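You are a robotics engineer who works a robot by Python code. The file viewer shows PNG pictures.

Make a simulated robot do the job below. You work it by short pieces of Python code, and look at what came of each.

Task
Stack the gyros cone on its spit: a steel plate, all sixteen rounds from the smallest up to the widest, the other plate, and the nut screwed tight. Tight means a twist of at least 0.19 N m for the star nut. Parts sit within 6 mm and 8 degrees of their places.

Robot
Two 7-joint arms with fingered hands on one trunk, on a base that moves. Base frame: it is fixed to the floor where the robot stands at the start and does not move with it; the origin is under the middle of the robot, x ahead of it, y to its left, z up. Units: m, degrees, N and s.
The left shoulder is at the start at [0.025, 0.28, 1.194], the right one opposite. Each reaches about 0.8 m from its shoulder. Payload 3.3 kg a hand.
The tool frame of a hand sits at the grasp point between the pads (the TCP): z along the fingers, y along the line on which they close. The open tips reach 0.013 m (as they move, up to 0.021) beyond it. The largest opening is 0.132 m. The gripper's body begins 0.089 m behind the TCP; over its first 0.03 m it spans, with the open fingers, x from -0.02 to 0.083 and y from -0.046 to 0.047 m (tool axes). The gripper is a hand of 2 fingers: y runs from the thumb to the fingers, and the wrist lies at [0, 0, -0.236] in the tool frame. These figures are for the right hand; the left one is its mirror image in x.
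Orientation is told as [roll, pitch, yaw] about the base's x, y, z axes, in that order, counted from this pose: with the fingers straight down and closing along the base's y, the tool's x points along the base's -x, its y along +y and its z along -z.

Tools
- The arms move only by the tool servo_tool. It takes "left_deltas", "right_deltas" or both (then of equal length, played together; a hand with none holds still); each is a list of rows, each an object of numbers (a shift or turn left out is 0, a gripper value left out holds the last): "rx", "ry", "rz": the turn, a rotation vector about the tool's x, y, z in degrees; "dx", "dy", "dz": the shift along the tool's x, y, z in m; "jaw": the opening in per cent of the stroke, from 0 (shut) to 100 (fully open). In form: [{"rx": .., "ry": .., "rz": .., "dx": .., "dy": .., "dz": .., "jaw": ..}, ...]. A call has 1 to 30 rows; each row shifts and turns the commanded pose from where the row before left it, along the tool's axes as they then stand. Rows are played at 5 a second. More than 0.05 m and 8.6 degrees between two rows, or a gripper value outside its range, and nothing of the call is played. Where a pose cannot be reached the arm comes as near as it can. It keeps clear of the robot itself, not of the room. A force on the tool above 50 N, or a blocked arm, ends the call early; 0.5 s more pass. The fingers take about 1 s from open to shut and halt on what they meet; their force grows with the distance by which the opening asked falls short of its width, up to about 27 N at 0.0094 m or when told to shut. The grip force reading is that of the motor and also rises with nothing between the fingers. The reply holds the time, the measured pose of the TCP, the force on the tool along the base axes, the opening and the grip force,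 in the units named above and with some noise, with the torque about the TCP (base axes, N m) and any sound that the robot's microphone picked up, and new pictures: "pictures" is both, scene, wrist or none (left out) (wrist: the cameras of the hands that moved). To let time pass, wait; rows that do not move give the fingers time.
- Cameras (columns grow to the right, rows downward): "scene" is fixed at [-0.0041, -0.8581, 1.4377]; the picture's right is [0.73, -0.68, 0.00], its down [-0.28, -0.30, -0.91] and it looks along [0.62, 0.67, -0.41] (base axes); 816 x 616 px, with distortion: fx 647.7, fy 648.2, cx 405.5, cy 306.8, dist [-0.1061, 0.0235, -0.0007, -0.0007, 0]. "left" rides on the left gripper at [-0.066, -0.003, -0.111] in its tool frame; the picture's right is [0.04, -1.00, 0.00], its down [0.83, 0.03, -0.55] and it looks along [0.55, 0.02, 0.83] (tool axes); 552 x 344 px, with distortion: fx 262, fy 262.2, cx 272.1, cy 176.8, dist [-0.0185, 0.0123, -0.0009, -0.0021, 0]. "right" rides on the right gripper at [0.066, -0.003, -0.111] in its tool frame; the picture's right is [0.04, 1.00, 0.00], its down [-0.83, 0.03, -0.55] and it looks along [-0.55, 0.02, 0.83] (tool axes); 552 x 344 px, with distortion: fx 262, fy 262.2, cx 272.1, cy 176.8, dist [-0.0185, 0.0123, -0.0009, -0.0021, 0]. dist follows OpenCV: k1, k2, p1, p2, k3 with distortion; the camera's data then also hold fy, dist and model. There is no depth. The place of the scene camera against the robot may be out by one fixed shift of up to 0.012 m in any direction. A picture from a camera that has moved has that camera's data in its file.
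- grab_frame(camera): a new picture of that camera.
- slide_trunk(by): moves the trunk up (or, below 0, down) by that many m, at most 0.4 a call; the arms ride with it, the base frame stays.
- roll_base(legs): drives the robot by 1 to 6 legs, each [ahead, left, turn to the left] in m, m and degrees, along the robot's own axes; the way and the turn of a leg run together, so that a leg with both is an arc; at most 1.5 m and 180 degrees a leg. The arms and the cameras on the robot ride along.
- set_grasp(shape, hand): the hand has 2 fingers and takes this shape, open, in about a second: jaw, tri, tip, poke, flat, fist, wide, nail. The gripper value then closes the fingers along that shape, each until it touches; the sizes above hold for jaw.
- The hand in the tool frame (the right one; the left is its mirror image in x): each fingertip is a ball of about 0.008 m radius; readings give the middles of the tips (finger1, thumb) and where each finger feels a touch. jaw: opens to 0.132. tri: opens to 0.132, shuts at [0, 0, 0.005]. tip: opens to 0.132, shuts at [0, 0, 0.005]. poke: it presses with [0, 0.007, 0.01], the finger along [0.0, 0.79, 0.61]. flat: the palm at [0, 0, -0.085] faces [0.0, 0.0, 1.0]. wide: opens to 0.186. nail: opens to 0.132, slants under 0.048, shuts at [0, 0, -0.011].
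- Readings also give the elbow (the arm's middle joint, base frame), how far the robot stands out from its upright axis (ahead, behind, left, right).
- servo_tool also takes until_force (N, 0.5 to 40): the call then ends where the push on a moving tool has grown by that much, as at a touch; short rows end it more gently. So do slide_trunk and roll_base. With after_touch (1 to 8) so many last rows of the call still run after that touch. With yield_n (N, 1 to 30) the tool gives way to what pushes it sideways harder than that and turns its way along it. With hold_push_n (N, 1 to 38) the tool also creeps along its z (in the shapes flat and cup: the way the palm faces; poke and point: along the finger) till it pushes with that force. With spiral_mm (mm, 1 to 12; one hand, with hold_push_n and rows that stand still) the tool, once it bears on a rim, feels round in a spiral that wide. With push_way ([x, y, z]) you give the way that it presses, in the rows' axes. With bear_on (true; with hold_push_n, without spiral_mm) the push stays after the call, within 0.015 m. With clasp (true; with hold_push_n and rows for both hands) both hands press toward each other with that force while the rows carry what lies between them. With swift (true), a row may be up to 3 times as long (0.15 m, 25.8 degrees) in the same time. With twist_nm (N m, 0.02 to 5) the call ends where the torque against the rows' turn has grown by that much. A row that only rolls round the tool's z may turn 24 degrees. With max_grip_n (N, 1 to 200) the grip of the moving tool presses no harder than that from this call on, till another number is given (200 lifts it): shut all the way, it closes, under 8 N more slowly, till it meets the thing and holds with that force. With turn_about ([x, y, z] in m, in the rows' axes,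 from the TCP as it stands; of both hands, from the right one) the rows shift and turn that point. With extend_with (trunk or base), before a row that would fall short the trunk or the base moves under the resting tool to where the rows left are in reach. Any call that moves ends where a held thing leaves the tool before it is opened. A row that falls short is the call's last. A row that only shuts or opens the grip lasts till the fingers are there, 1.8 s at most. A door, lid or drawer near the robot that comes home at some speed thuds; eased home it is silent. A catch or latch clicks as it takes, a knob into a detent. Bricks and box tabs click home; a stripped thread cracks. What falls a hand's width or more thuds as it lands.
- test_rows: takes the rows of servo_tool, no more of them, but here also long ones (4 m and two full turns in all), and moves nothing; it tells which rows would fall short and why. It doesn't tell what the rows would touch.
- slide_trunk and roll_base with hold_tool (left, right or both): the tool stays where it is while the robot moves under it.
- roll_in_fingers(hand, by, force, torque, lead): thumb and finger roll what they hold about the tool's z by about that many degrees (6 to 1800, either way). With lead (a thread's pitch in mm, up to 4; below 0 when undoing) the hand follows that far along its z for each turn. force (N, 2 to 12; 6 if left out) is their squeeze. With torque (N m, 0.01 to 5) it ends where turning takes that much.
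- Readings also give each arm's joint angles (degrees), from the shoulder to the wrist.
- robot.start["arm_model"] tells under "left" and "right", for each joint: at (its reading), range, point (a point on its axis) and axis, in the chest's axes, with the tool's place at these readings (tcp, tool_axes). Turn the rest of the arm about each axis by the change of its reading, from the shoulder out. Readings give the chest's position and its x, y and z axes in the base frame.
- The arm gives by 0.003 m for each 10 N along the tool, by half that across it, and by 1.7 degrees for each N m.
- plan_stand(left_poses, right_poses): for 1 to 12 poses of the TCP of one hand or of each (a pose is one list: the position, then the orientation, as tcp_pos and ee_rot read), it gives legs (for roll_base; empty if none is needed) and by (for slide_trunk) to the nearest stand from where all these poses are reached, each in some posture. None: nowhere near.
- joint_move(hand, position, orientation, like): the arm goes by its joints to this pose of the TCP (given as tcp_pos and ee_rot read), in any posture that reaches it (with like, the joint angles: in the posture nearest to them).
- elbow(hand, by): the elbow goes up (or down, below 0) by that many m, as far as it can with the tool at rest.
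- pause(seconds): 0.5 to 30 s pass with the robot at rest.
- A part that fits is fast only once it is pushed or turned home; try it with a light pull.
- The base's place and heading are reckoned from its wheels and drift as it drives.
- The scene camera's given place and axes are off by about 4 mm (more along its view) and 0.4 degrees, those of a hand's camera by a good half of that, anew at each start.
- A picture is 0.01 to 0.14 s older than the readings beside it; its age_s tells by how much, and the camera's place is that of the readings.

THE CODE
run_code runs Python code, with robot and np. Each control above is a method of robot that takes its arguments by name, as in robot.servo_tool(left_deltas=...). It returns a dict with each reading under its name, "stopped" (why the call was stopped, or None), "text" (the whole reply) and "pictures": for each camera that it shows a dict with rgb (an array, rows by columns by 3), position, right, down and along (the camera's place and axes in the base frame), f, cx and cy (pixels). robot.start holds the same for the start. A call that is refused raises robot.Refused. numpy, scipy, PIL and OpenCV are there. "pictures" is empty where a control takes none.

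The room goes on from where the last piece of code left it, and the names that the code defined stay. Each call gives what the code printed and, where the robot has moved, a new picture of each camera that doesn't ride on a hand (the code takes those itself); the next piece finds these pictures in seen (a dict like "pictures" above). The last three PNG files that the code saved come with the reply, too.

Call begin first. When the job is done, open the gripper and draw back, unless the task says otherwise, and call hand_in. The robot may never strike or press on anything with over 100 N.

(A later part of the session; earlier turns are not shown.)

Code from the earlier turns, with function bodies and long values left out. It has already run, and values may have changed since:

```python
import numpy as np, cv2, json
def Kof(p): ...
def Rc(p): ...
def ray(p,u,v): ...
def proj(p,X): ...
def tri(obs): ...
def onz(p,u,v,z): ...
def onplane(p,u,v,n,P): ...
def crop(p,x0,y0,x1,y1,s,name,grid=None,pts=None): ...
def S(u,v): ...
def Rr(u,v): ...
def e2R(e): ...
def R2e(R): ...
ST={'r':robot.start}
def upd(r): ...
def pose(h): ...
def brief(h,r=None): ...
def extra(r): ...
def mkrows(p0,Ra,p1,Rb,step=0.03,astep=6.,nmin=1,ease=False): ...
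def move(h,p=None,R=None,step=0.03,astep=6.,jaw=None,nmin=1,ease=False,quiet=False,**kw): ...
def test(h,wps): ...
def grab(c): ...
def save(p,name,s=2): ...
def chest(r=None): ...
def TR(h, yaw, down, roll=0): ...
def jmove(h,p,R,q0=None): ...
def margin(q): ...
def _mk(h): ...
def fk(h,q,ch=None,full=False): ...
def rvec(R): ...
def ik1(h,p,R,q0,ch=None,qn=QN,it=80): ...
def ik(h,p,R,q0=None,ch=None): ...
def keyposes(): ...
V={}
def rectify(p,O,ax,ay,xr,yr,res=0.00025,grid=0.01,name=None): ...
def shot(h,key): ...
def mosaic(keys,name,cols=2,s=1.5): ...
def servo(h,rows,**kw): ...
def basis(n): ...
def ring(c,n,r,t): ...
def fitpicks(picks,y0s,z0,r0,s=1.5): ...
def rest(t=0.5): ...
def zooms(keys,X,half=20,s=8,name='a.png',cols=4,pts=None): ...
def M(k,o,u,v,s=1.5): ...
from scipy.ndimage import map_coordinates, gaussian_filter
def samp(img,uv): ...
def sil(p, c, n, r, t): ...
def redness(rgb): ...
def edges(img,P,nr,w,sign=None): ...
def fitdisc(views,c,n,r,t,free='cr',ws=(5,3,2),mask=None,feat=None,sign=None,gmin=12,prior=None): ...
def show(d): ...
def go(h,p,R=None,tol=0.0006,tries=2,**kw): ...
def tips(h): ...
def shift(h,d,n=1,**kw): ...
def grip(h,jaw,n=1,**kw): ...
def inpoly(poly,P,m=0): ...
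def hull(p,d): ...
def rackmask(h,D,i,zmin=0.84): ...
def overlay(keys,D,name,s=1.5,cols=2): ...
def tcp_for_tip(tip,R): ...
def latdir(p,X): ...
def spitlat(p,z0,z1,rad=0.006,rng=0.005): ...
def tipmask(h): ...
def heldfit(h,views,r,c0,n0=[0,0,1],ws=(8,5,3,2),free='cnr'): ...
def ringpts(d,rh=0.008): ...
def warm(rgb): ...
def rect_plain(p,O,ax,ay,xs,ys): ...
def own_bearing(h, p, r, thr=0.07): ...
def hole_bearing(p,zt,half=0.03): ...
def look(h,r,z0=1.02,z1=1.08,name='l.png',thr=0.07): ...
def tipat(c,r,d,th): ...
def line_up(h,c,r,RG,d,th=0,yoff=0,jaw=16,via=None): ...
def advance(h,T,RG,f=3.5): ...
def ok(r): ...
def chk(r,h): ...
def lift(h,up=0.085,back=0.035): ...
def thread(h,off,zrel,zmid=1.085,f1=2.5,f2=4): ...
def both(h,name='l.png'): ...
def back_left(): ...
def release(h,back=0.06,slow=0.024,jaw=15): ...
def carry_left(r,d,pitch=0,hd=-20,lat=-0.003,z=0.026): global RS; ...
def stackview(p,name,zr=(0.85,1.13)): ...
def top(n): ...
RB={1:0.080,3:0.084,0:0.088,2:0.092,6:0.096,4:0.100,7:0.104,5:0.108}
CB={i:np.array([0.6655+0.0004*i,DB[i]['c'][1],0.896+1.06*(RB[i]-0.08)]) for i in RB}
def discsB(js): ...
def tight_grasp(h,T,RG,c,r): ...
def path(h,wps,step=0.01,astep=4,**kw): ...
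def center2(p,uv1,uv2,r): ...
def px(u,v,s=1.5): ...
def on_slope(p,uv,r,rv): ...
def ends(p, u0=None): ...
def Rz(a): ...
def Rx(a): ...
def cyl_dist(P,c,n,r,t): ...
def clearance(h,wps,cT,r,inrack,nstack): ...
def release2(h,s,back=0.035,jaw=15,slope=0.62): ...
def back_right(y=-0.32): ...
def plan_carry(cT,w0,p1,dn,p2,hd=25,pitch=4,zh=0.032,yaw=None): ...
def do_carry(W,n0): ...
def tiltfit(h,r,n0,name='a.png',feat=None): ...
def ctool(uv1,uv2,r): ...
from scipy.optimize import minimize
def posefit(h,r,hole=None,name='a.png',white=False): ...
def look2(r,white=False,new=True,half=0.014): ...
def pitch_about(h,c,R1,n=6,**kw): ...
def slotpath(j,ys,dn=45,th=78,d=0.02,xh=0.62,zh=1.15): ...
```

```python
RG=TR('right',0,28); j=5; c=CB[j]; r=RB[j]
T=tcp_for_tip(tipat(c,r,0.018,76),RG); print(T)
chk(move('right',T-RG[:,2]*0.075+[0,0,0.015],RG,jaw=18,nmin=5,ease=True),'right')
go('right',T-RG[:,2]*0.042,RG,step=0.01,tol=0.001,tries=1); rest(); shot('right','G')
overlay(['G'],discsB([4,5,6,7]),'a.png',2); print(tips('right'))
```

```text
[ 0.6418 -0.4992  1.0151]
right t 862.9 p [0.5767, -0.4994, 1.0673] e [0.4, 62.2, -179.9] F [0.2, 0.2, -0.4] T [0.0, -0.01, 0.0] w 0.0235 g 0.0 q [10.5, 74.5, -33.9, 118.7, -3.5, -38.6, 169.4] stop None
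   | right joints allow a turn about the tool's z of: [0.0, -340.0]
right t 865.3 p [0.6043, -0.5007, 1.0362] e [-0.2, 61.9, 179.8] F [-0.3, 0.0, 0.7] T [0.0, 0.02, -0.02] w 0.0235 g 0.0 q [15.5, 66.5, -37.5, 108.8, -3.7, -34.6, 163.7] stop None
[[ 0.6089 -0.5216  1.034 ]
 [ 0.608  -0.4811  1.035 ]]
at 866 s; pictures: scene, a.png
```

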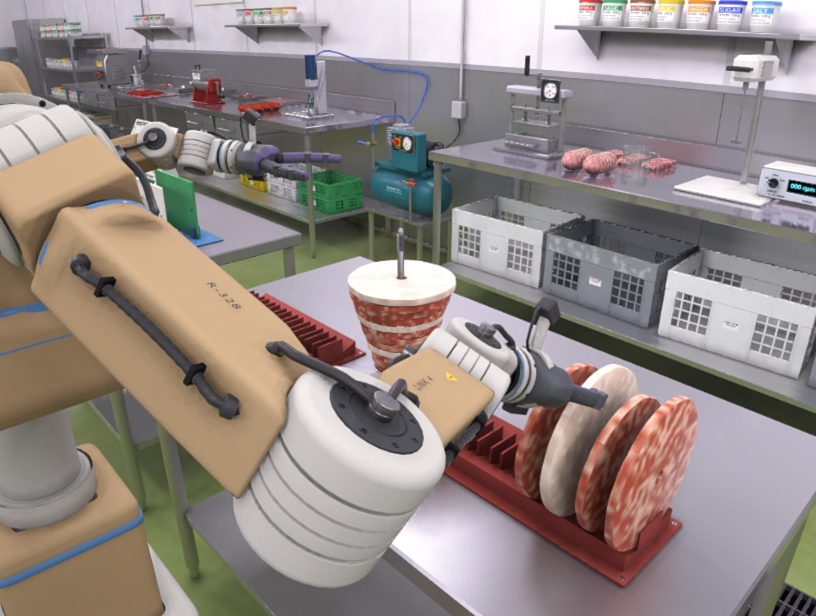

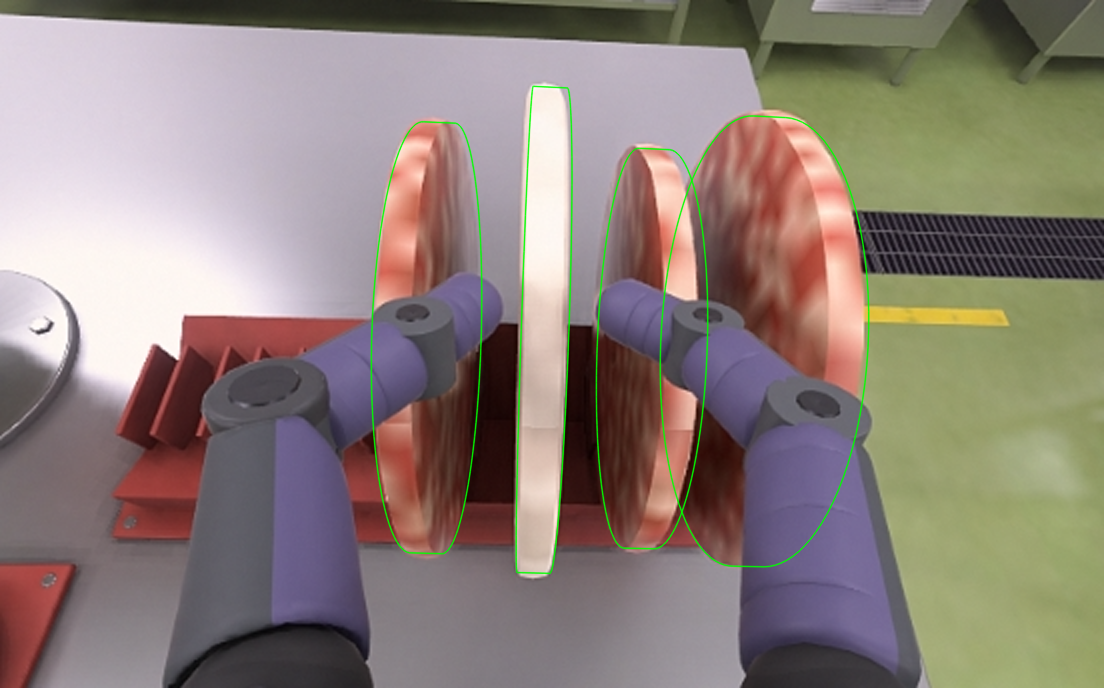

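```python
rr=advance('right',T,RG,f=3.5)
grip('right',0,4,max_grip_n=27); Pg,Rg=pose('right'); print(tips('right'))
rr=shift('right',[0,0,0.03],6,until_force=12); brief('right'); extra(rr); rest(); shot('right','G1'); 
dz=pose('right')[0]-Pg
overlay(['G1'],discsB([4,6,7])+[dict(c=CB[5]+dz,n=[0,1,0],r=RB[5],t=0.0135)],'a.png',1.5)
```

```text
right t 869.2 p [0.6412, -0.498, 1.0129] e [0.5, 62.2, -179.4] F [-0.3, -0.2, 0.5] T [-0.01, 0.01, 0.0] w 0.0235 g 0.0 q [21.2, 57.8, -38.8, 97.3, -5.3, -31.0, 157.8] stop None
   None left to go [ 0.0006 -0.0012  0.0022]
right t 870.6 p [0.6416, -0.4979, 1.0127] e [0.4, 62.2, -179.5] F [1.0, 0.3, 0.2] T [-0.01, 0.01, -0.02] w 0.0099 g 26.9 q [21.2, 57.7, -38.8, 97.4, -5.2, -31.1, 157.8] stop None
   | left_mean force: [-0.05, -0.35, 0.07]
   | right_mean force: [0.42, 0.05, 0.23]
   | right_touch: [[-0.0001, 0.0067, 0.0039], [-0.0002, -0.0065, 0.0036]]
   | right joints allow a turn about the tool's z of: [100.0, -360.0]
[[ 0.6459 -0.5101  1.0101]
 [ 0.6447 -0.4852  1.0113]]
right t 872.3 p [0.6422, -0.4994, 1.0433] e [0.2, 62.1, -179.6] F [0.0, -0.7, -4.5] T [0.0, 0.06, 0.0] w 0.0099 g 27.1 q [22.8, 60.3, -36.1, 101.7, -11.3, -34.0, 162.3] stop None
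   | right_touch: [[0.0004, 0.0065, 0.0054], [0.0006, -0.0063, 0.004]]
   | right joints allow a turn about the tool's z of: [90.0, -350.0]
at 873 s; pictures: scene, a.png
```

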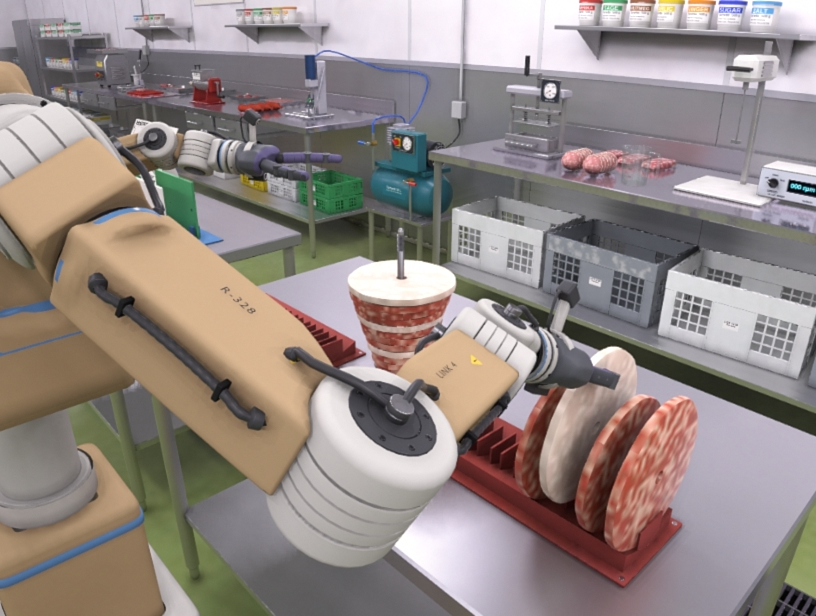

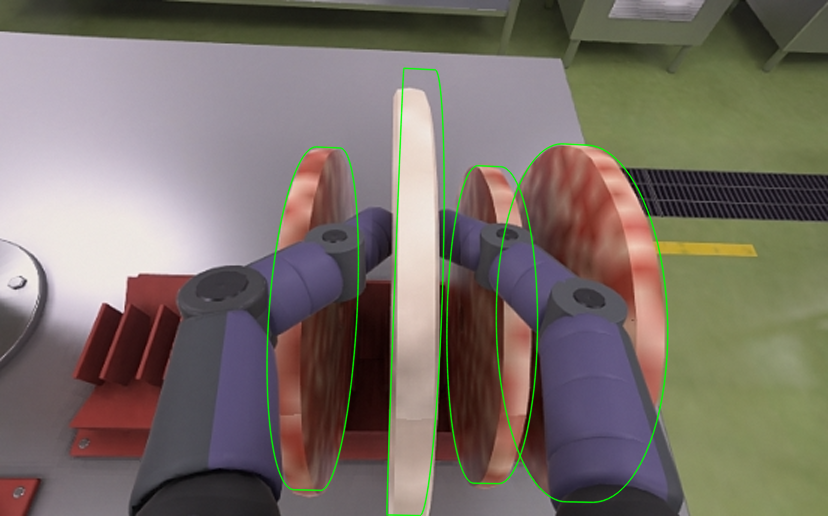

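```python
rr=shift('right',[0,0,0.02],4); chk(rr,'right')
rr=upd(robot.slide_trunk(by=0.135)); brief('right'); print(rr['stopped'], rr['trunk travel left (down, up)'])
p,R=pose('right')
test('right',[(np.r_[p[0]-0.01,p[1],Pg[2]+0.232],Rg),(np.r_[p[0]-0.01,-0.361,Pg[2]+0.232],Rg)])
rest(); shot('right','G1'); mosaic(['G1'],'a.png')
```

```text
right t 876.4 p [0.6422, -0.4994, 1.1949] e [0.3, 62.0, -179.6] F [-1.1, -0.9, -4.4] T [-0.01, 0.06, 0.01] w 0.0098 g 27.4 q [11.8, 39.2, 0.7, 102.8, -32.8, -40.6, 144.3] stop None
None [-0.753, 0.008]
every row is in reach
right fingertips at the last pose, as now bent (base frame): [[0.636, -0.371, 1.246], [0.634, -0.348, 1.247]]
at 877 s; pictures: scene, a.png
```

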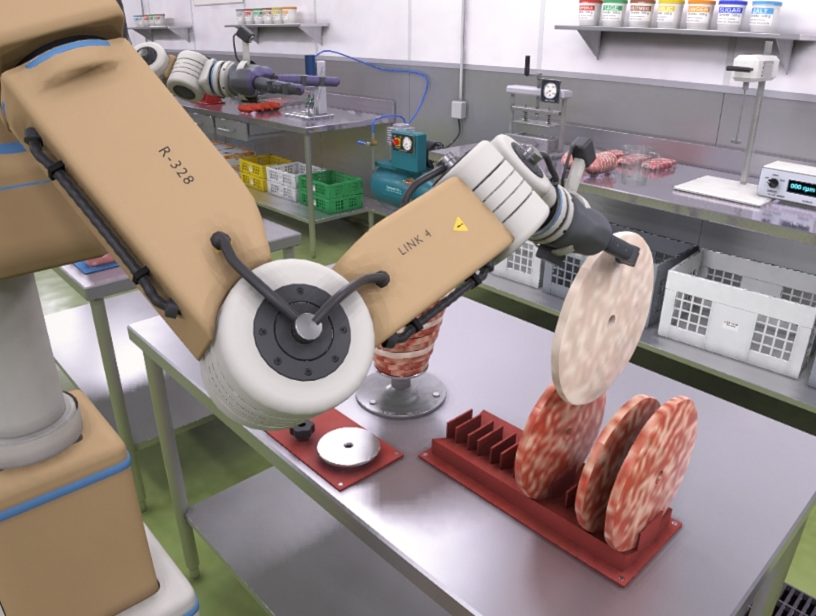

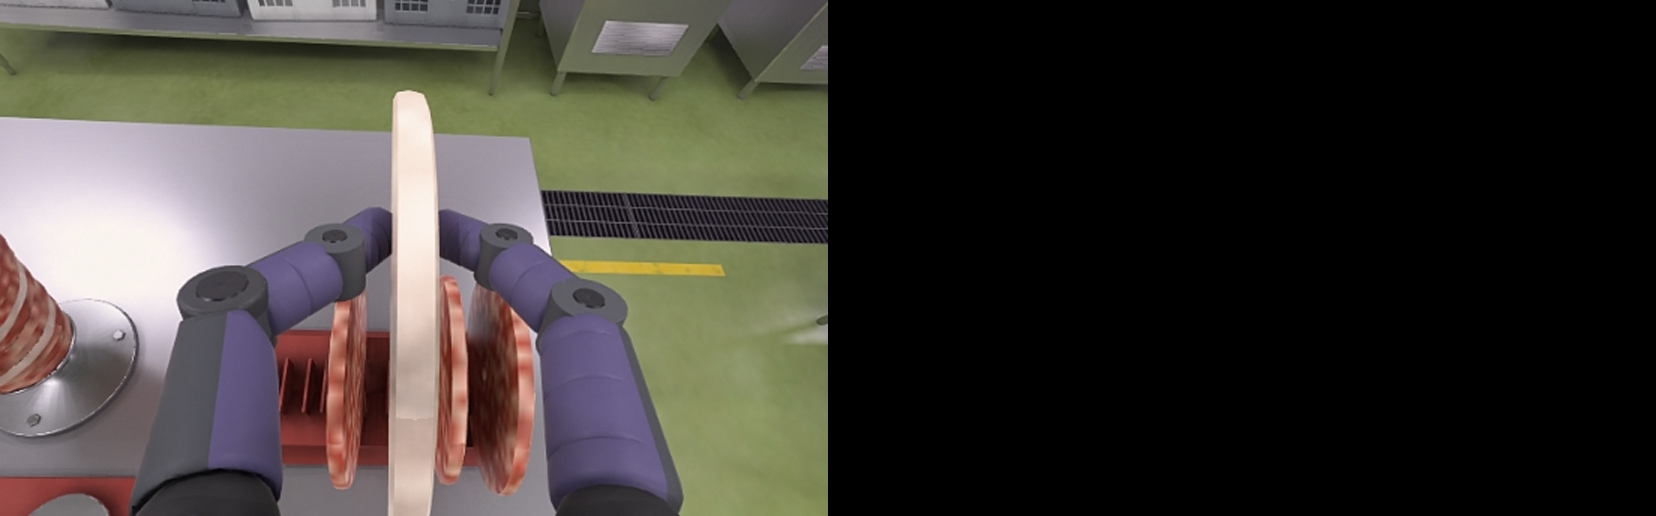

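```python
p,R=pose('right')
chk(move('right',np.r_[p[0]-0.005,p[1],Pg[2]+0.232],Rg,step=0.012,ease=True),'right')
chk(move('right',np.r_[p[0]+0.005,-0.361,Pg[2]+0.232],Rg,step=0.012,ease=True),'right')
chk(move('right',np.r_[p[0]+0.007,-0.361,Pg[2]+0.205],Rg,step=0.012,ease=True),'right')
rr=upd(robot.slide_trunk(by=-0.135)); brief('right'); print(rr['stopped'], rr['trunk travel left (down, up)'],rr['right_elbow'],rr['left_tcp_pos'])
rest(); shot('right','G1'); shot('left','G2'); mosaic(['G1','G2'],'a.png')
```

```text
right t 878.5 p [0.6367, -0.4994, 1.2432] e [0.3, 62.1, -179.6] F [-0.4, 0.3, -4.7] T [0.02, 0.07, 0.0] w 0.0098 g 26.6 q [16.5, 41.8, 4.3, 108.0, -46.7, -44.9, 156.3] stop None
   | right_touch: [[0.0004, 0.0073, 0.0058], [0.0005, -0.0066, 0.004]]
   | right joints allow a turn about the tool's z of: [90.0, -350.0]
right t 882.8 p [0.6471, -0.3594, 1.2481] e [0.5, 62.2, -179.5] F [0.5, -0.6, -4.6] T [-0.03, 0.08, -0.03] w 0.0098 g 27.3 q [24.1, 28.7, -17.7, 114.6, -25.6, -67.0, 145.6] stop None
   | right_touch: [[0.0, 0.007, 0.0055], [0.0, -0.0073, 0.0041]]
   | right joints allow a turn about the tool's z of: [100.0, -360.0]
right t 883.9 p [0.6483, -0.3613, 1.2178] e [0.5, 62.1, -179.5] F [0.3, -0.2, -4.6] T [0.04, 0.06, 0.01] w 0.0098 g 26.9 q [23.0, 33.5, -26.9, 111.7, -11.2, -61.7, 141.4] stop None
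   | right_touch: [[0.0003, 0.0073, 0.005], [-0.0001, -0.0062, 0.0038]]
   | right joints allow a turn about the tool's z of: [90.0, -360.0]
right t 886.1 p [0.6479, -0.3612, 1.0824] e [0.1, 62.4, -179.4] F [-0.6, -0.5, -5.0] T [0.01, 0.04, 0.0] w 0.0095 g 26.9 q [13.8, 0.9, 0.9, 112.0, -3.4, -63.0, 93.0] stop None
None [-0.618, 0.143] [0.1989, -0.3618, 1.0582] [0.6366, 0.0648, 1.2103]
at 887 s; pictures: scene, a.png
```

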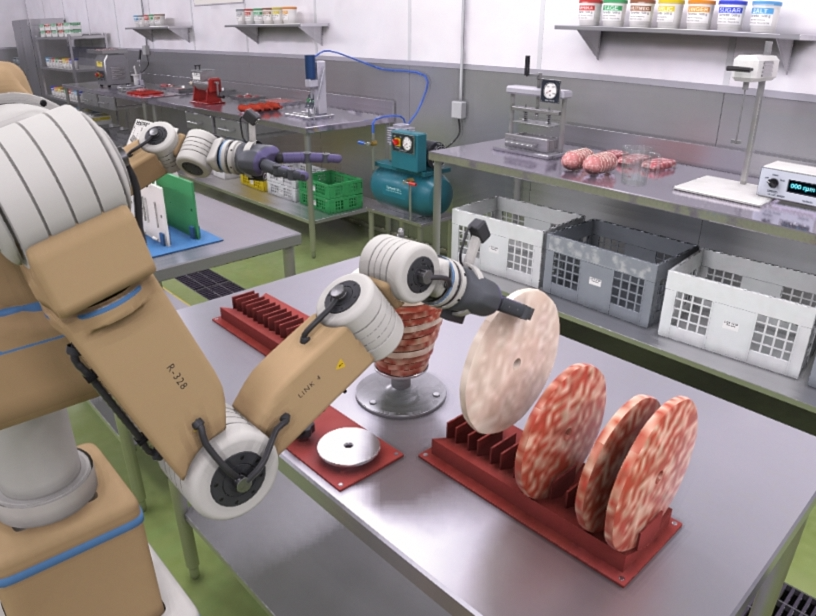

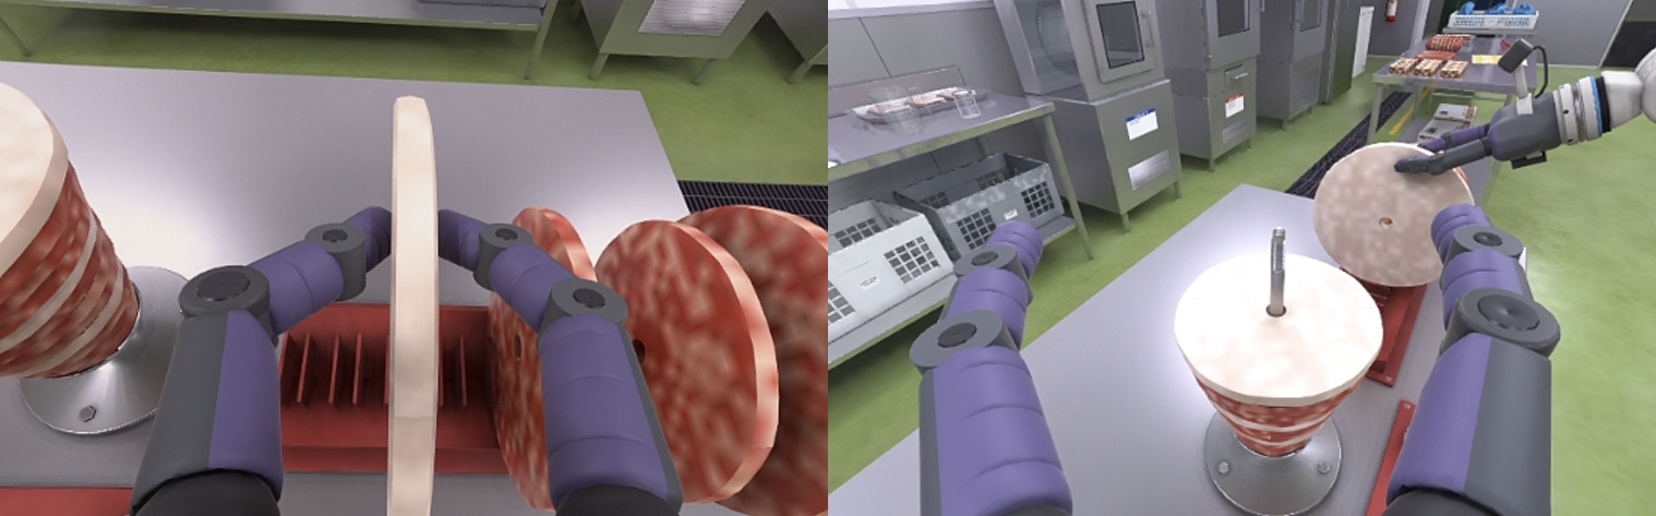

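```python
hc=onplane(V['G2'],(1386-828)/1.5,221/1.5,np.array([0,1.,0]),np.array([0,-0.3545,0])); print(hc, tips('right').mean(0), np.linalg.norm((hc-tips('right').mean(0))[[0,2]]))
V['S']=seen['scene']
overlay(['G1','G2'],[dict(c=hc-[0,0.0068,0],n=[0,1,0],r=0.108,t=0.0135)],'a.png',1.5)
```

```text
[ 0.6589 -0.3545  0.9984] [ 0.6508 -0.3593  1.0793] 0.08135014472886891
at 887 s; pictures: a.png
```

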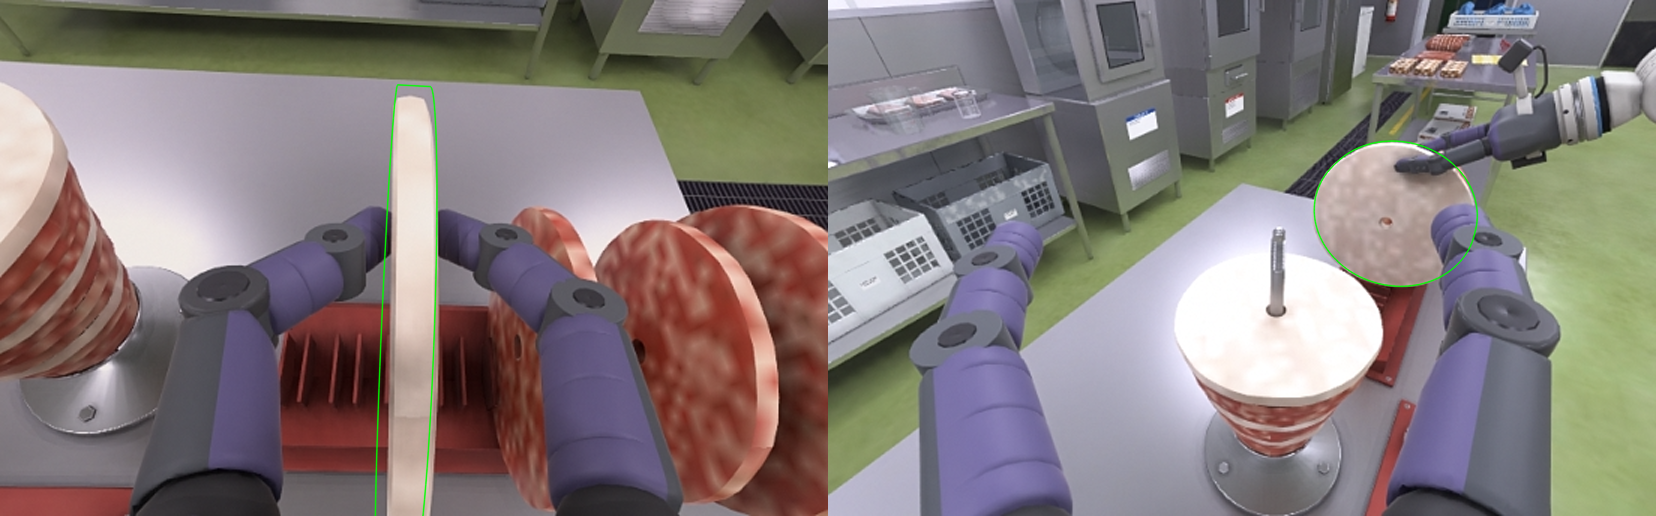

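```python
def hangfit(key,r,c0,white=False,name='a.png'):
    v=V[key]; t=tips('right').mean(0); I=gaussian_filter(v['rgb'].astype(float),(0.7,0.7,0))
    def mk(x):
        n=np.array([x[0],1,x[1]]); n/=np.linalg.norm(n); c=np.array(c0,float)+[x[3],0,x[4]]; c[1]=t[1]-((c-t)[[0,2]]@n[[0,2]])/n[1]+x[2]; return c,n
    def score(x,w):
        c,n=mk(x); uv,sel,nr=sil(v,c,n,r,0.013); P=uv[sel]
        a,b=samp(I,P-w*nr),samp(I,P+w*nr)
        return np.mean(np.sqrt(np.linalg.norm(a-b,axis=1)))-(x[2]/0.0015)**2*0.2-(x[3]**2+x[4]**2)/0.004**2*0.2
    cand=[[a,b,0,0,0] for a in np.arange(-0.08,0.081,0.01) for b in np.arange(-0.08,0.081,0.01)]
    best=max(cand,key=lambda x:score(x,2.5)); sc=np.array([.02,.02,.001,.003,.003])
    for w in (2.5,1.3):
        o=minimize(lambda y:-score(y*sc,w),np.array(best)/sc,method='Nelder-Mead',options=dict(initial_simplex=np.array(best)/sc+np.vstack([np.zeros(5),np.eye(5)*0.6]),xatol=.02,fatol=.002)); best=o.x*sc
    c,n=mk(best); low=c+np.array([0,n[2],-1])*r
    print('c',c.round(4),'yaw %.1f lean %.1f'%(-np.degrees(n[0]),np.degrees(n[2])),'low y %.4f'%low[1],best.round(4))
    overlay([key],[dict(c=c,n=n,r=r,t=0.013)],name,2); return c,n,low
c_,n_,low=hangfit('G1',0.108,hc)
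```

```text
c [ 0.6601 -0.3603  1.    ] yaw 2.1 lean 0.2 low y -0.3599 [-0.0364  0.0043 -0.0017  0.0012  0.0016]
at 887 s; pictures: a.png
```

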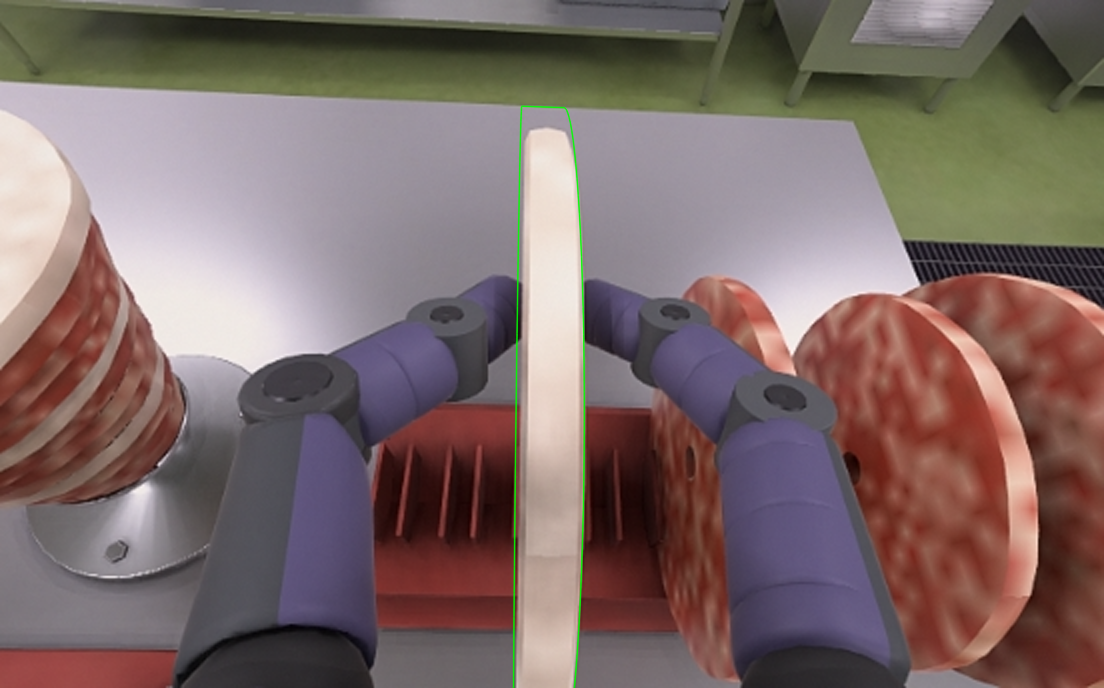

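```python
ys=[onz(V['G1'],u/2-.25,v/2-.25,0.853)[1] for u,v in ((405,490),(447,490),(478,490),(590,500),(618,495))]; print(np.round(ys,4))
y2=(ys[1]+ys[2]+ys[3]+ys[4])/4; print(y2)
p,R=pose('right'); R1=Rz(-1.8)@R
tg=np.r_[p[0]+0.665-c_[0]+0.002,p[1]+y2-low[1],p[2]-0.025]
go('right',tg,R1,step=0.008,tol=0.001,tries=1)
rr=move('right',tg-[0,0,0.06],R1,step=0.003,until_force=3.5); print('centre z',c_[2]+pose('right')[0][2]-p[2])
rest(); shot('right','G1'); shot('left','G2'); mosaic(['G1','G2'],'a.png')
```

```text
[-0.2797 -0.3064 -0.3262 -0.3985 -0.4168]
-0.3619779090586259
right t 888.8 p [0.6529, -0.3611, 1.0557] e [-0.3, 62.5, 177.9] F [0.6, 0.3, -4.6] T [-0.01, 0.04, 0.0] w 0.0095 g 27.2 q [12.8, 2.3, -4.0, 107.5, 6.0, -57.3, 90.3] stop None
STOPPED stopped in row 16 (right hand): the force on the tool changed by as much as was asked; the commanded pose now lies on the row's line, as far along as the tool got
right t 892.5 p [0.6547, -0.363, 1.0175] e [-0.1, 62.3, 178.7] F [-0.9, 0.0, -2.5] T [0.05, 0.0, 0.01] w 0.0095 g 26.9 q [10.3, 1.8, -2.5, 101.9, 3.1, -49.5, 91.3] stop stopped in row 16 (right hand): the force on the tool changed by as much as was asked; the commanded pose now lies on the row's line, as far along as the tool got
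   | right_touch: [[-0.0003, 0.0068, 0.0052], [-0.0003, -0.0071, 0.004]]
   | right joints allow a turn about the tool's z of: [30.0, -360.0]
   | stopped in row 16 (right hand): the force on the tool changed by as much as was asked; the commanded pose now lies on the row's line, as far along as the tool got
centre z 0.9357522406898071
at 893 s; pictures: scene, a.png
```

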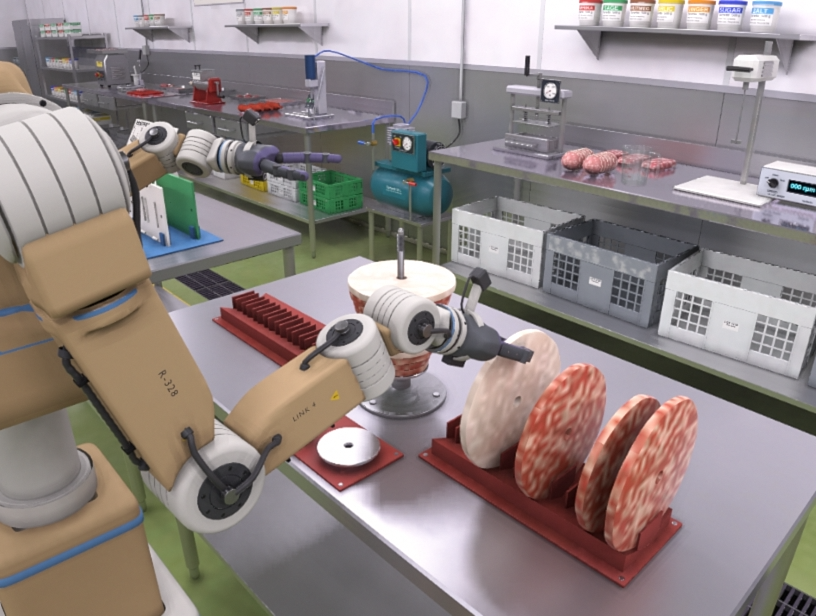

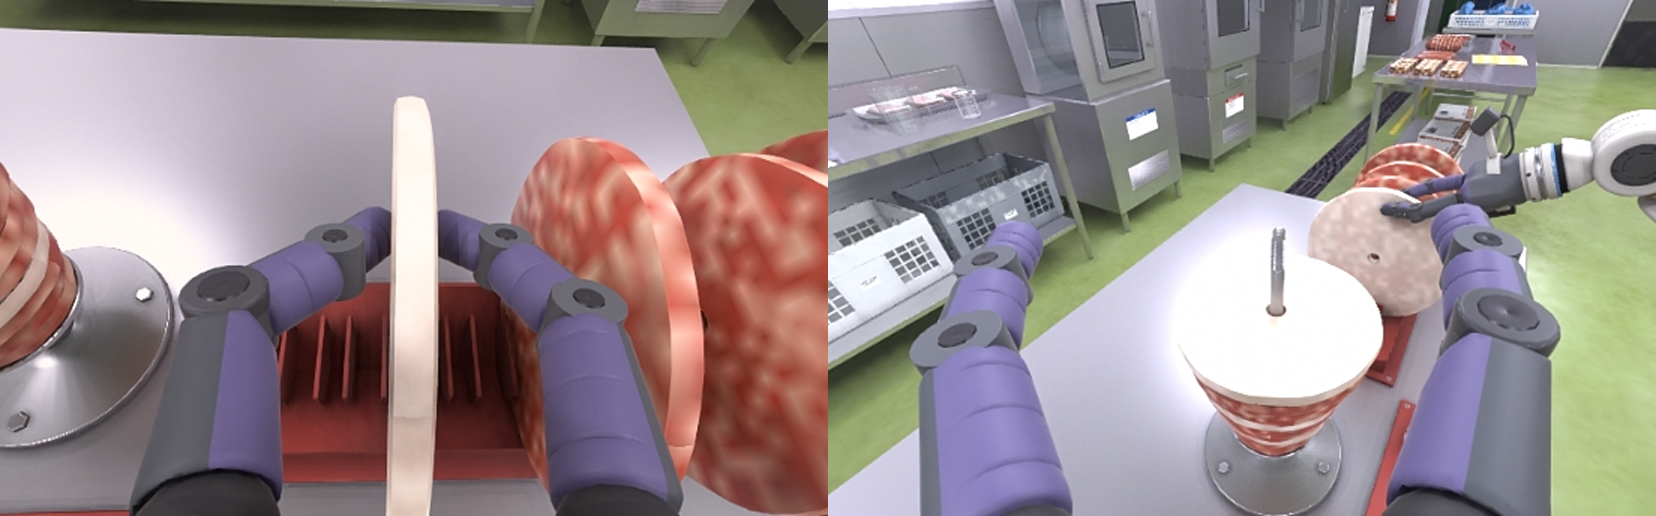

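```python
rr=shift('right',[0,0,-0.004],4,until_force=3); brief('right')
grip('right',18,4)
p,R=pose('right'); chk(move('right',p-R[:,2]*0.05+[0,0,0.02],R,step=0.01),'right')
rest(); shot('right','G1'); shot('left','G2')
CB[5]=np.array([0.667,-0.362,0.9257])
RG=TR('right',0,28); j=7; c=CB[j]; r=RB[j]
T=tcp_for_tip(tipat(c,r,0.019,76),RG); print(T)
p,R=pose('right')
chk(move('right',[0.575,p[1],1.08],RG,quiet=True),'right')
chk(move('right',T-RG[:,2]*0.075+[0,0,0.03],RG,jaw=18,nmin=5,ease=True),'right')
go('right',T-RG[:,2]*0.042,RG,step=0.01,tol=0.001,tries=1); rest(); shot('right','G')
overlay(['G1','G2','G'],discsB([4,5,6,7]),'a.png',1.5); print(tips('right'))
```

```text
STOPPED stopped in row 4 (right hand): the force on the tool changed by as much as was asked; the commanded pose now lies on the row's line, as far along as the tool got
right t 894.3 p [0.6546, -0.3629, 1.0173] e [-0.1, 62.3, 178.7] F [-1.1, 0.3, -1.6] T [0.01, 0.01, -0.02] w 0.0096 g 27.2 q [10.3, 1.8, -2.4, 101.8, 3.0, -49.4, 91.3] stop stopped in row 4 (right hand): the force on the tool changed by as much as was asked; the commanded pose now lies on the row's line, as far along as the tool got
right t 895.9 p [0.6549, -0.3631, 1.0171] e [-0.1, 62.4, 178.6] F [0.0, 0.4, -0.4] T [-0.01, 0.03, 0.03] w 0.0236 g 0.2 q [10.4, 1.8, -2.4, 101.6, 3.0, -49.2, 91.3] stop None
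   | left_mean force: [-0.12, 0.04, -0.09]
   | right_mean force: [-0.51, 0.12, -0.04]
   | right joints allow a turn about the tool's z of: [30.0, -360.0]
right t 898.4 p [0.6113, -0.3642, 1.0601] e [-0.2, 62.3, 178.6] F [0.9, 0.0, -0.8] T [0.03, 0.0, 0.0] w 0.0234 g 0.0 q [5.3, 1.9, -2.5, 117.5, 4.7, -60.0, 89.6] stop None
   | right joints allow a turn about the tool's z of: [30.0, -360.0]
[ 0.6438 -0.5913  1.006 ]
right t 903.2 p [0.5785, -0.5905, 1.0712] e [0.4, 61.9, -179.3] F [-0.3, -0.6, 0.3] T [0.0, -0.01, -0.03] w 0.0236 g 0.0 q [9.8, 26.2, 41.9, 100.8, -67.6, -37.8, 133.4] stop None
   | right joints allow a turn about the tool's z of: [50.0, -340.0]
right t 905.8 p [0.6075, -0.5899, 1.0268] e [-0.5, 62.2, 179.4] F [-0.4, 0.7, 0.6] T [0.0, 0.01, -0.01] w 0.0236 g 0.2 q [11.4, 22.7, 37.4, 89.9, -54.5, -35.3, 118.3] stop None
[[ 0.612  -0.6098  1.024 ]
 [ 0.6119 -0.5699  1.0239]]
at 906 s; pictures: scene, a.png
```

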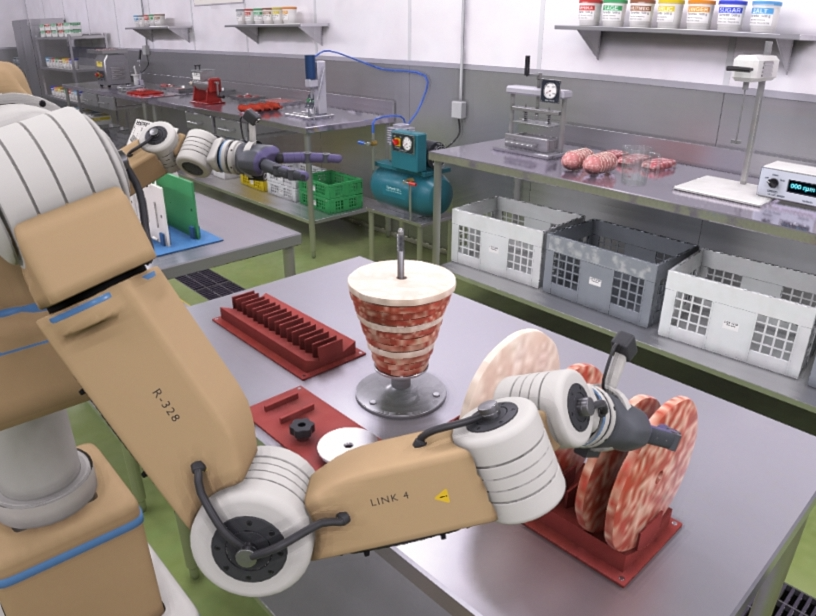

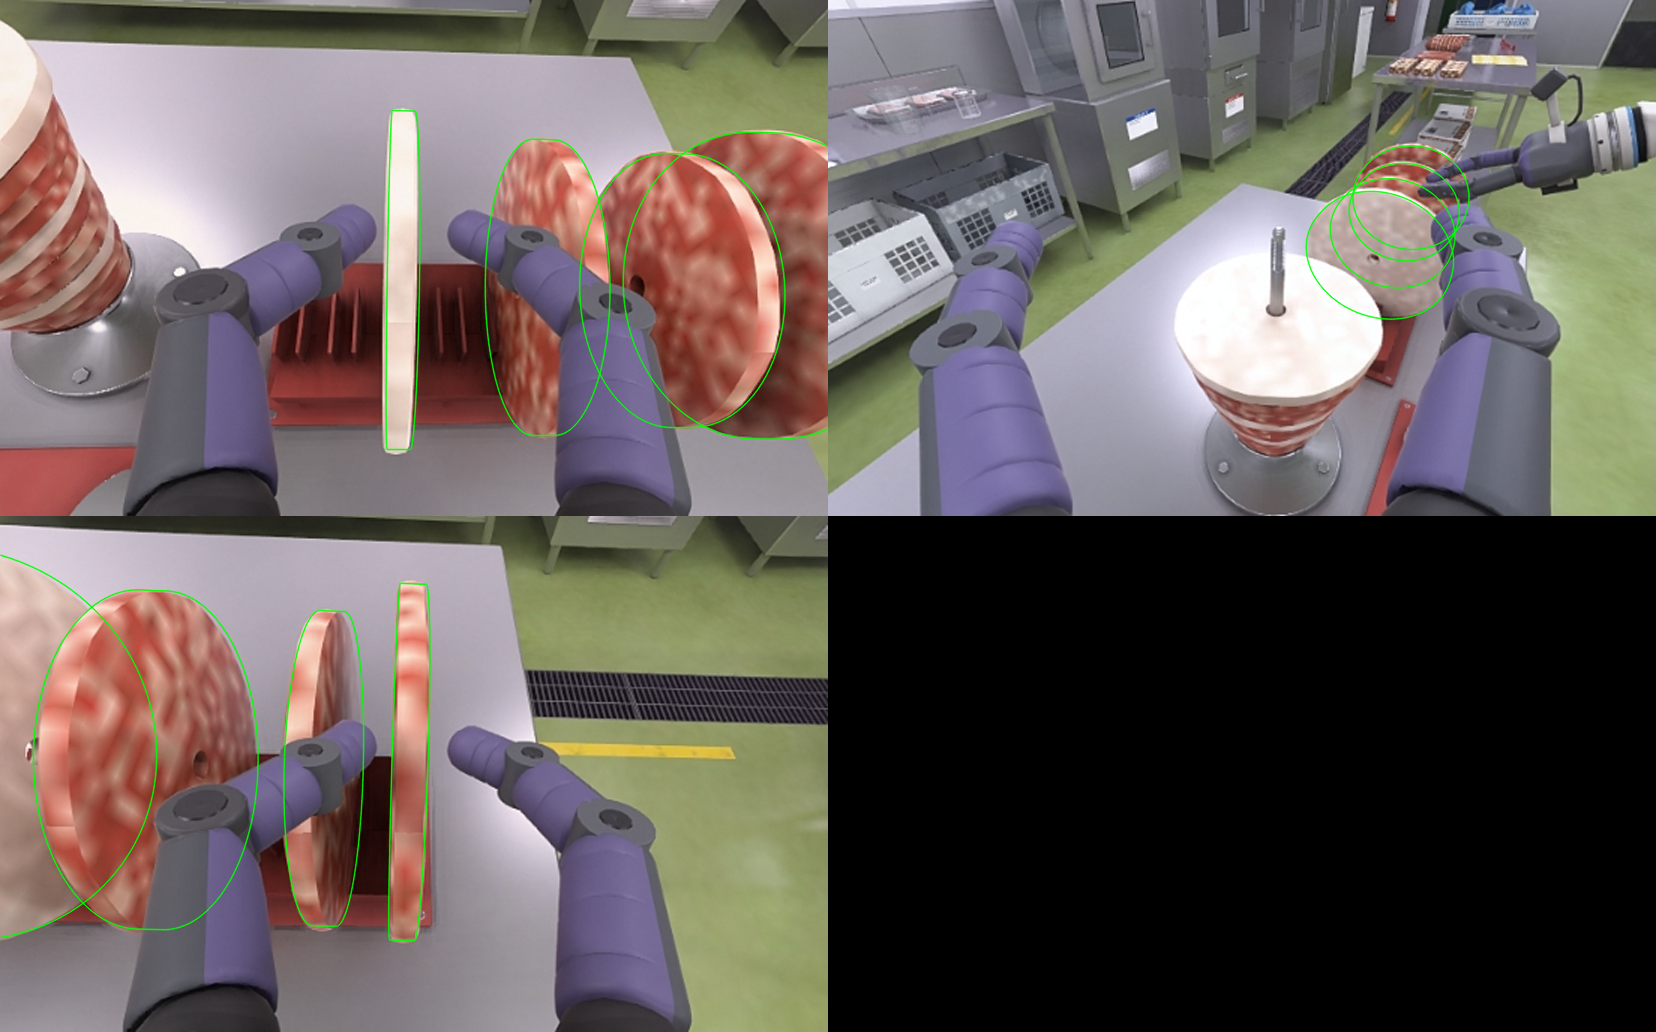

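```python
rr=advance('right',T,RG,f=3.5)
grip('right',0,4,max_grip_n=27); Pg,Rg=pose('right'); print(tips('right'))
rr=shift('right',[0,0,0.03],6,until_force=12); brief('right'); extra(rr); chk(rr,'right')
rr=shift('right',[0,0,0.02],4); chk(rr,'right')
rr=upd(robot.slide_trunk(by=0.135)); brief('right'); print(rr['stopped'], rr['trunk travel left (down, up)'],rr['right_elbow'])
p,R=pose('right')
test('right',[(np.r_[p[0]-0.005,p[1],Pg[2]+0.248],Rg),(np.r_[p[0]-0.005,-0.30,Pg[2]+0.248],Rg),(np.r_[p[0]+0.007,-0.27,Pg[2]+0.205],Rg)])
rest(); shot('right','G1'); shot('left','G2'); mosaic(['G1','G2'],'a.png')
```

```text
right t 909.6 p [0.6433, -0.5935, 1.0067] e [0.1, 61.8, -179.8] F [-0.1, -0.9, -0.4] T [0.02, 0.0, -0.02] w 0.0236 g 0.1 q [16.9, 22.8, 32.0, 78.5, -46.2, -33.1, 109.6] stop None
   None left to go [ 0.0005  0.0022 -0.0007]
right t 911.1 p [0.6435, -0.5927, 1.0055] e [0.1, 61.7, -179.9] F [1.8, 0.2, 0.3] T [0.0, 0.01, -0.03] w 0.0091 g 26.9 q [17.0, 22.8, 31.9, 78.4, -46.1, -33.1, 109.5] stop None
   | left_mean force: [0.07, 0.24, -0.12]
   | right_mean force: [0.47, 0.22, 0.1]
   | right_touch: [[0.0, 0.009, 0.0049], [-0.0009, -0.0049, 0.0037]]
   | right joints allow a turn about the tool's z of: [280.0, -350.0]
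[[ 0.6474 -0.6053  1.0024]
 [ 0.6473 -0.5819  1.0039]]
right t 912.8 p [0.642, -0.5928, 1.0368] e [0.2, 61.6, 179.9] F [0.0, 0.2, -5.6] T [0.01, 0.06, -0.02] w 0.0091 g 27.2 q [18.6, 23.8, 33.1, 82.9, -51.3, -37.5, 115.2] stop None
   | right_touch: [[-0.0005, 0.0079, 0.0048], [-0.0004, -0.006, 0.0036]]
   | right joints allow a turn about the tool's z of: [280.0, -340.0]
right t 916.2 p [0.6433, -0.5922, 1.1893] e [-0.1, 61.5, 180.1] F [0.8, -0.2, -5.0] T [-0.02, 0.05, 0.0] w 0.0092 g 26.6 q [21.2, 22.6, 36.6, 84.4, -56.2, -41.7, 116.0] stop None
None [-0.753, 0.008] [0.2185, -0.4871, 1.2369]
every row is in reach
right fingertips at the last pose, as now bent (base frame): [[0.655, -0.283, 1.21], [0.654, -0.259, 1.211]]
at 917 s; pictures: scene, a.png
```

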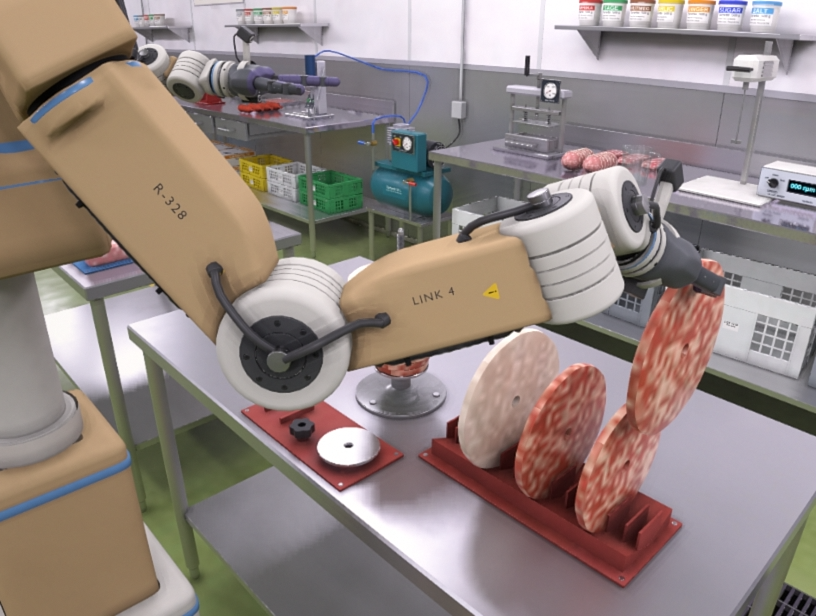

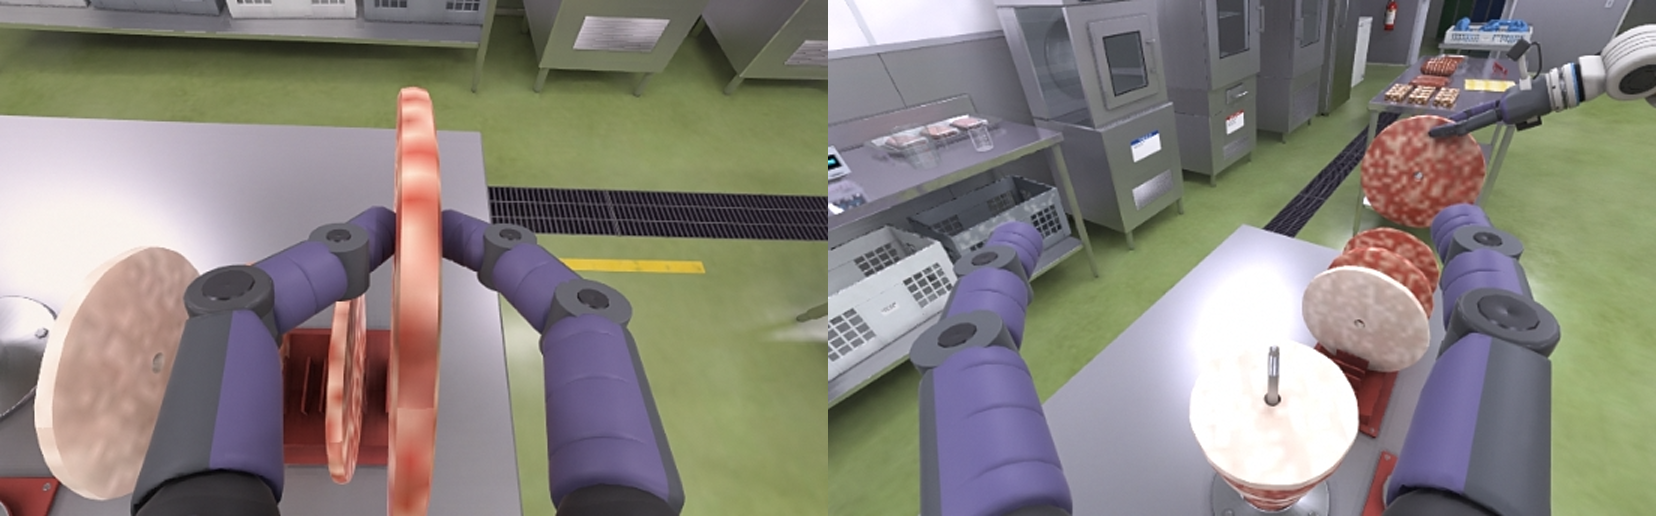

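```python
p,R=pose('right')
chk(move('right',np.r_[p[0]-0.005,p[1],Pg[2]+0.25],Rg,step=0.012,ease=True),'right')
chk(move('right',np.r_[p[0]-0.005,-0.285,Pg[2]+0.25],Rg,step=0.016,ease=True),'right')
chk(move('right',np.r_[p[0]+0.007,-0.27,Pg[2]+0.205],Rg,step=0.012,ease=True),'right')
rr=upd(robot.slide_trunk(by=-0.135)); brief('right'); print(rr['stopped'], rr['trunk travel left (down, up)'],rr['right_elbow'],rr['left_tcp_pos'])
rest(); shot('right','G1'); shot('left','G2'); mosaic(['G1','G2'],'b.png')
t=tips('right').mean(0); c_,n_,low=hangfit('G1',0.104,t+[0.01,0,-0.084])
```

```text
right t 919.5 p [0.6374, -0.5923, 1.2579] e [-0.3, 61.8, 179.8] F [-0.3, -0.6, -5.0] T [0.01, 0.07, 0.0] w 0.0092 g 26.7 q [28.1, 26.3, 38.3, 90.5, -72.1, -48.3, 132.3] stop None
   | right_touch: [[0.0003, 0.008, 0.0042], [0.0004, -0.0054, 0.004]]
   | right joints allow a turn about the tool's z of: [290.0, -350.0]
right t 926.1 p [0.6396, -0.2846, 1.2534] e [0.4, 61.5, -179.5] F [0.2, 0.1, -4.9] T [-0.01, 0.03, -0.01] w 0.0089 g 26.8 q [34.2, 27.7, -43.5, 115.3, 5.2, -77.1, 134.9] stop None
   | right_touch: [[0.0003, 0.0072, 0.0044], [-0.0002, -0.0055, 0.0035]]
   | right joints allow a turn about the tool's z of: [120.0, -360.0]
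right t 927.6 p [0.6489, -0.2698, 1.2106] e [0.0, 61.7, 179.8] F [-0.4, 0.7, -4.6] T [0.06, 0.08, 0.0] w 0.0089 g 27.2 q [40.7, 30.9, -61.0, 107.5, 15.2, -70.5, 141.2] stop None
   | right_touch: [[-0.0005, 0.0066, 0.0042], [0.0002, -0.0064, 0.0033]]
   | right joints allow a turn about the tool's z of: [100.0, -360.0]
right t 929.8 p [0.6487, -0.27, 1.0756] e [-0.1, 61.7, 179.8] F [-0.3, 0.1, -4.0] T [0.02, 0.05, -0.02] w 0.0089 g 27.3 q [21.0, 4.7, -32.2, 106.4, 40.2, -62.3, 81.3] stop None
None [-0.618, 0.143] [0.2272, -0.3709, 1.0764] [0.6351, 0.0649, 1.2092]
c [ 0.6609 -0.2698  0.9885] yaw -0.2 lean 0.5 low y -0.2690 [ 0.0033  0.0079 -0.0002 -0.0015 -0.002 ]
at 930 s; pictures: scene, b.png, a.png
```

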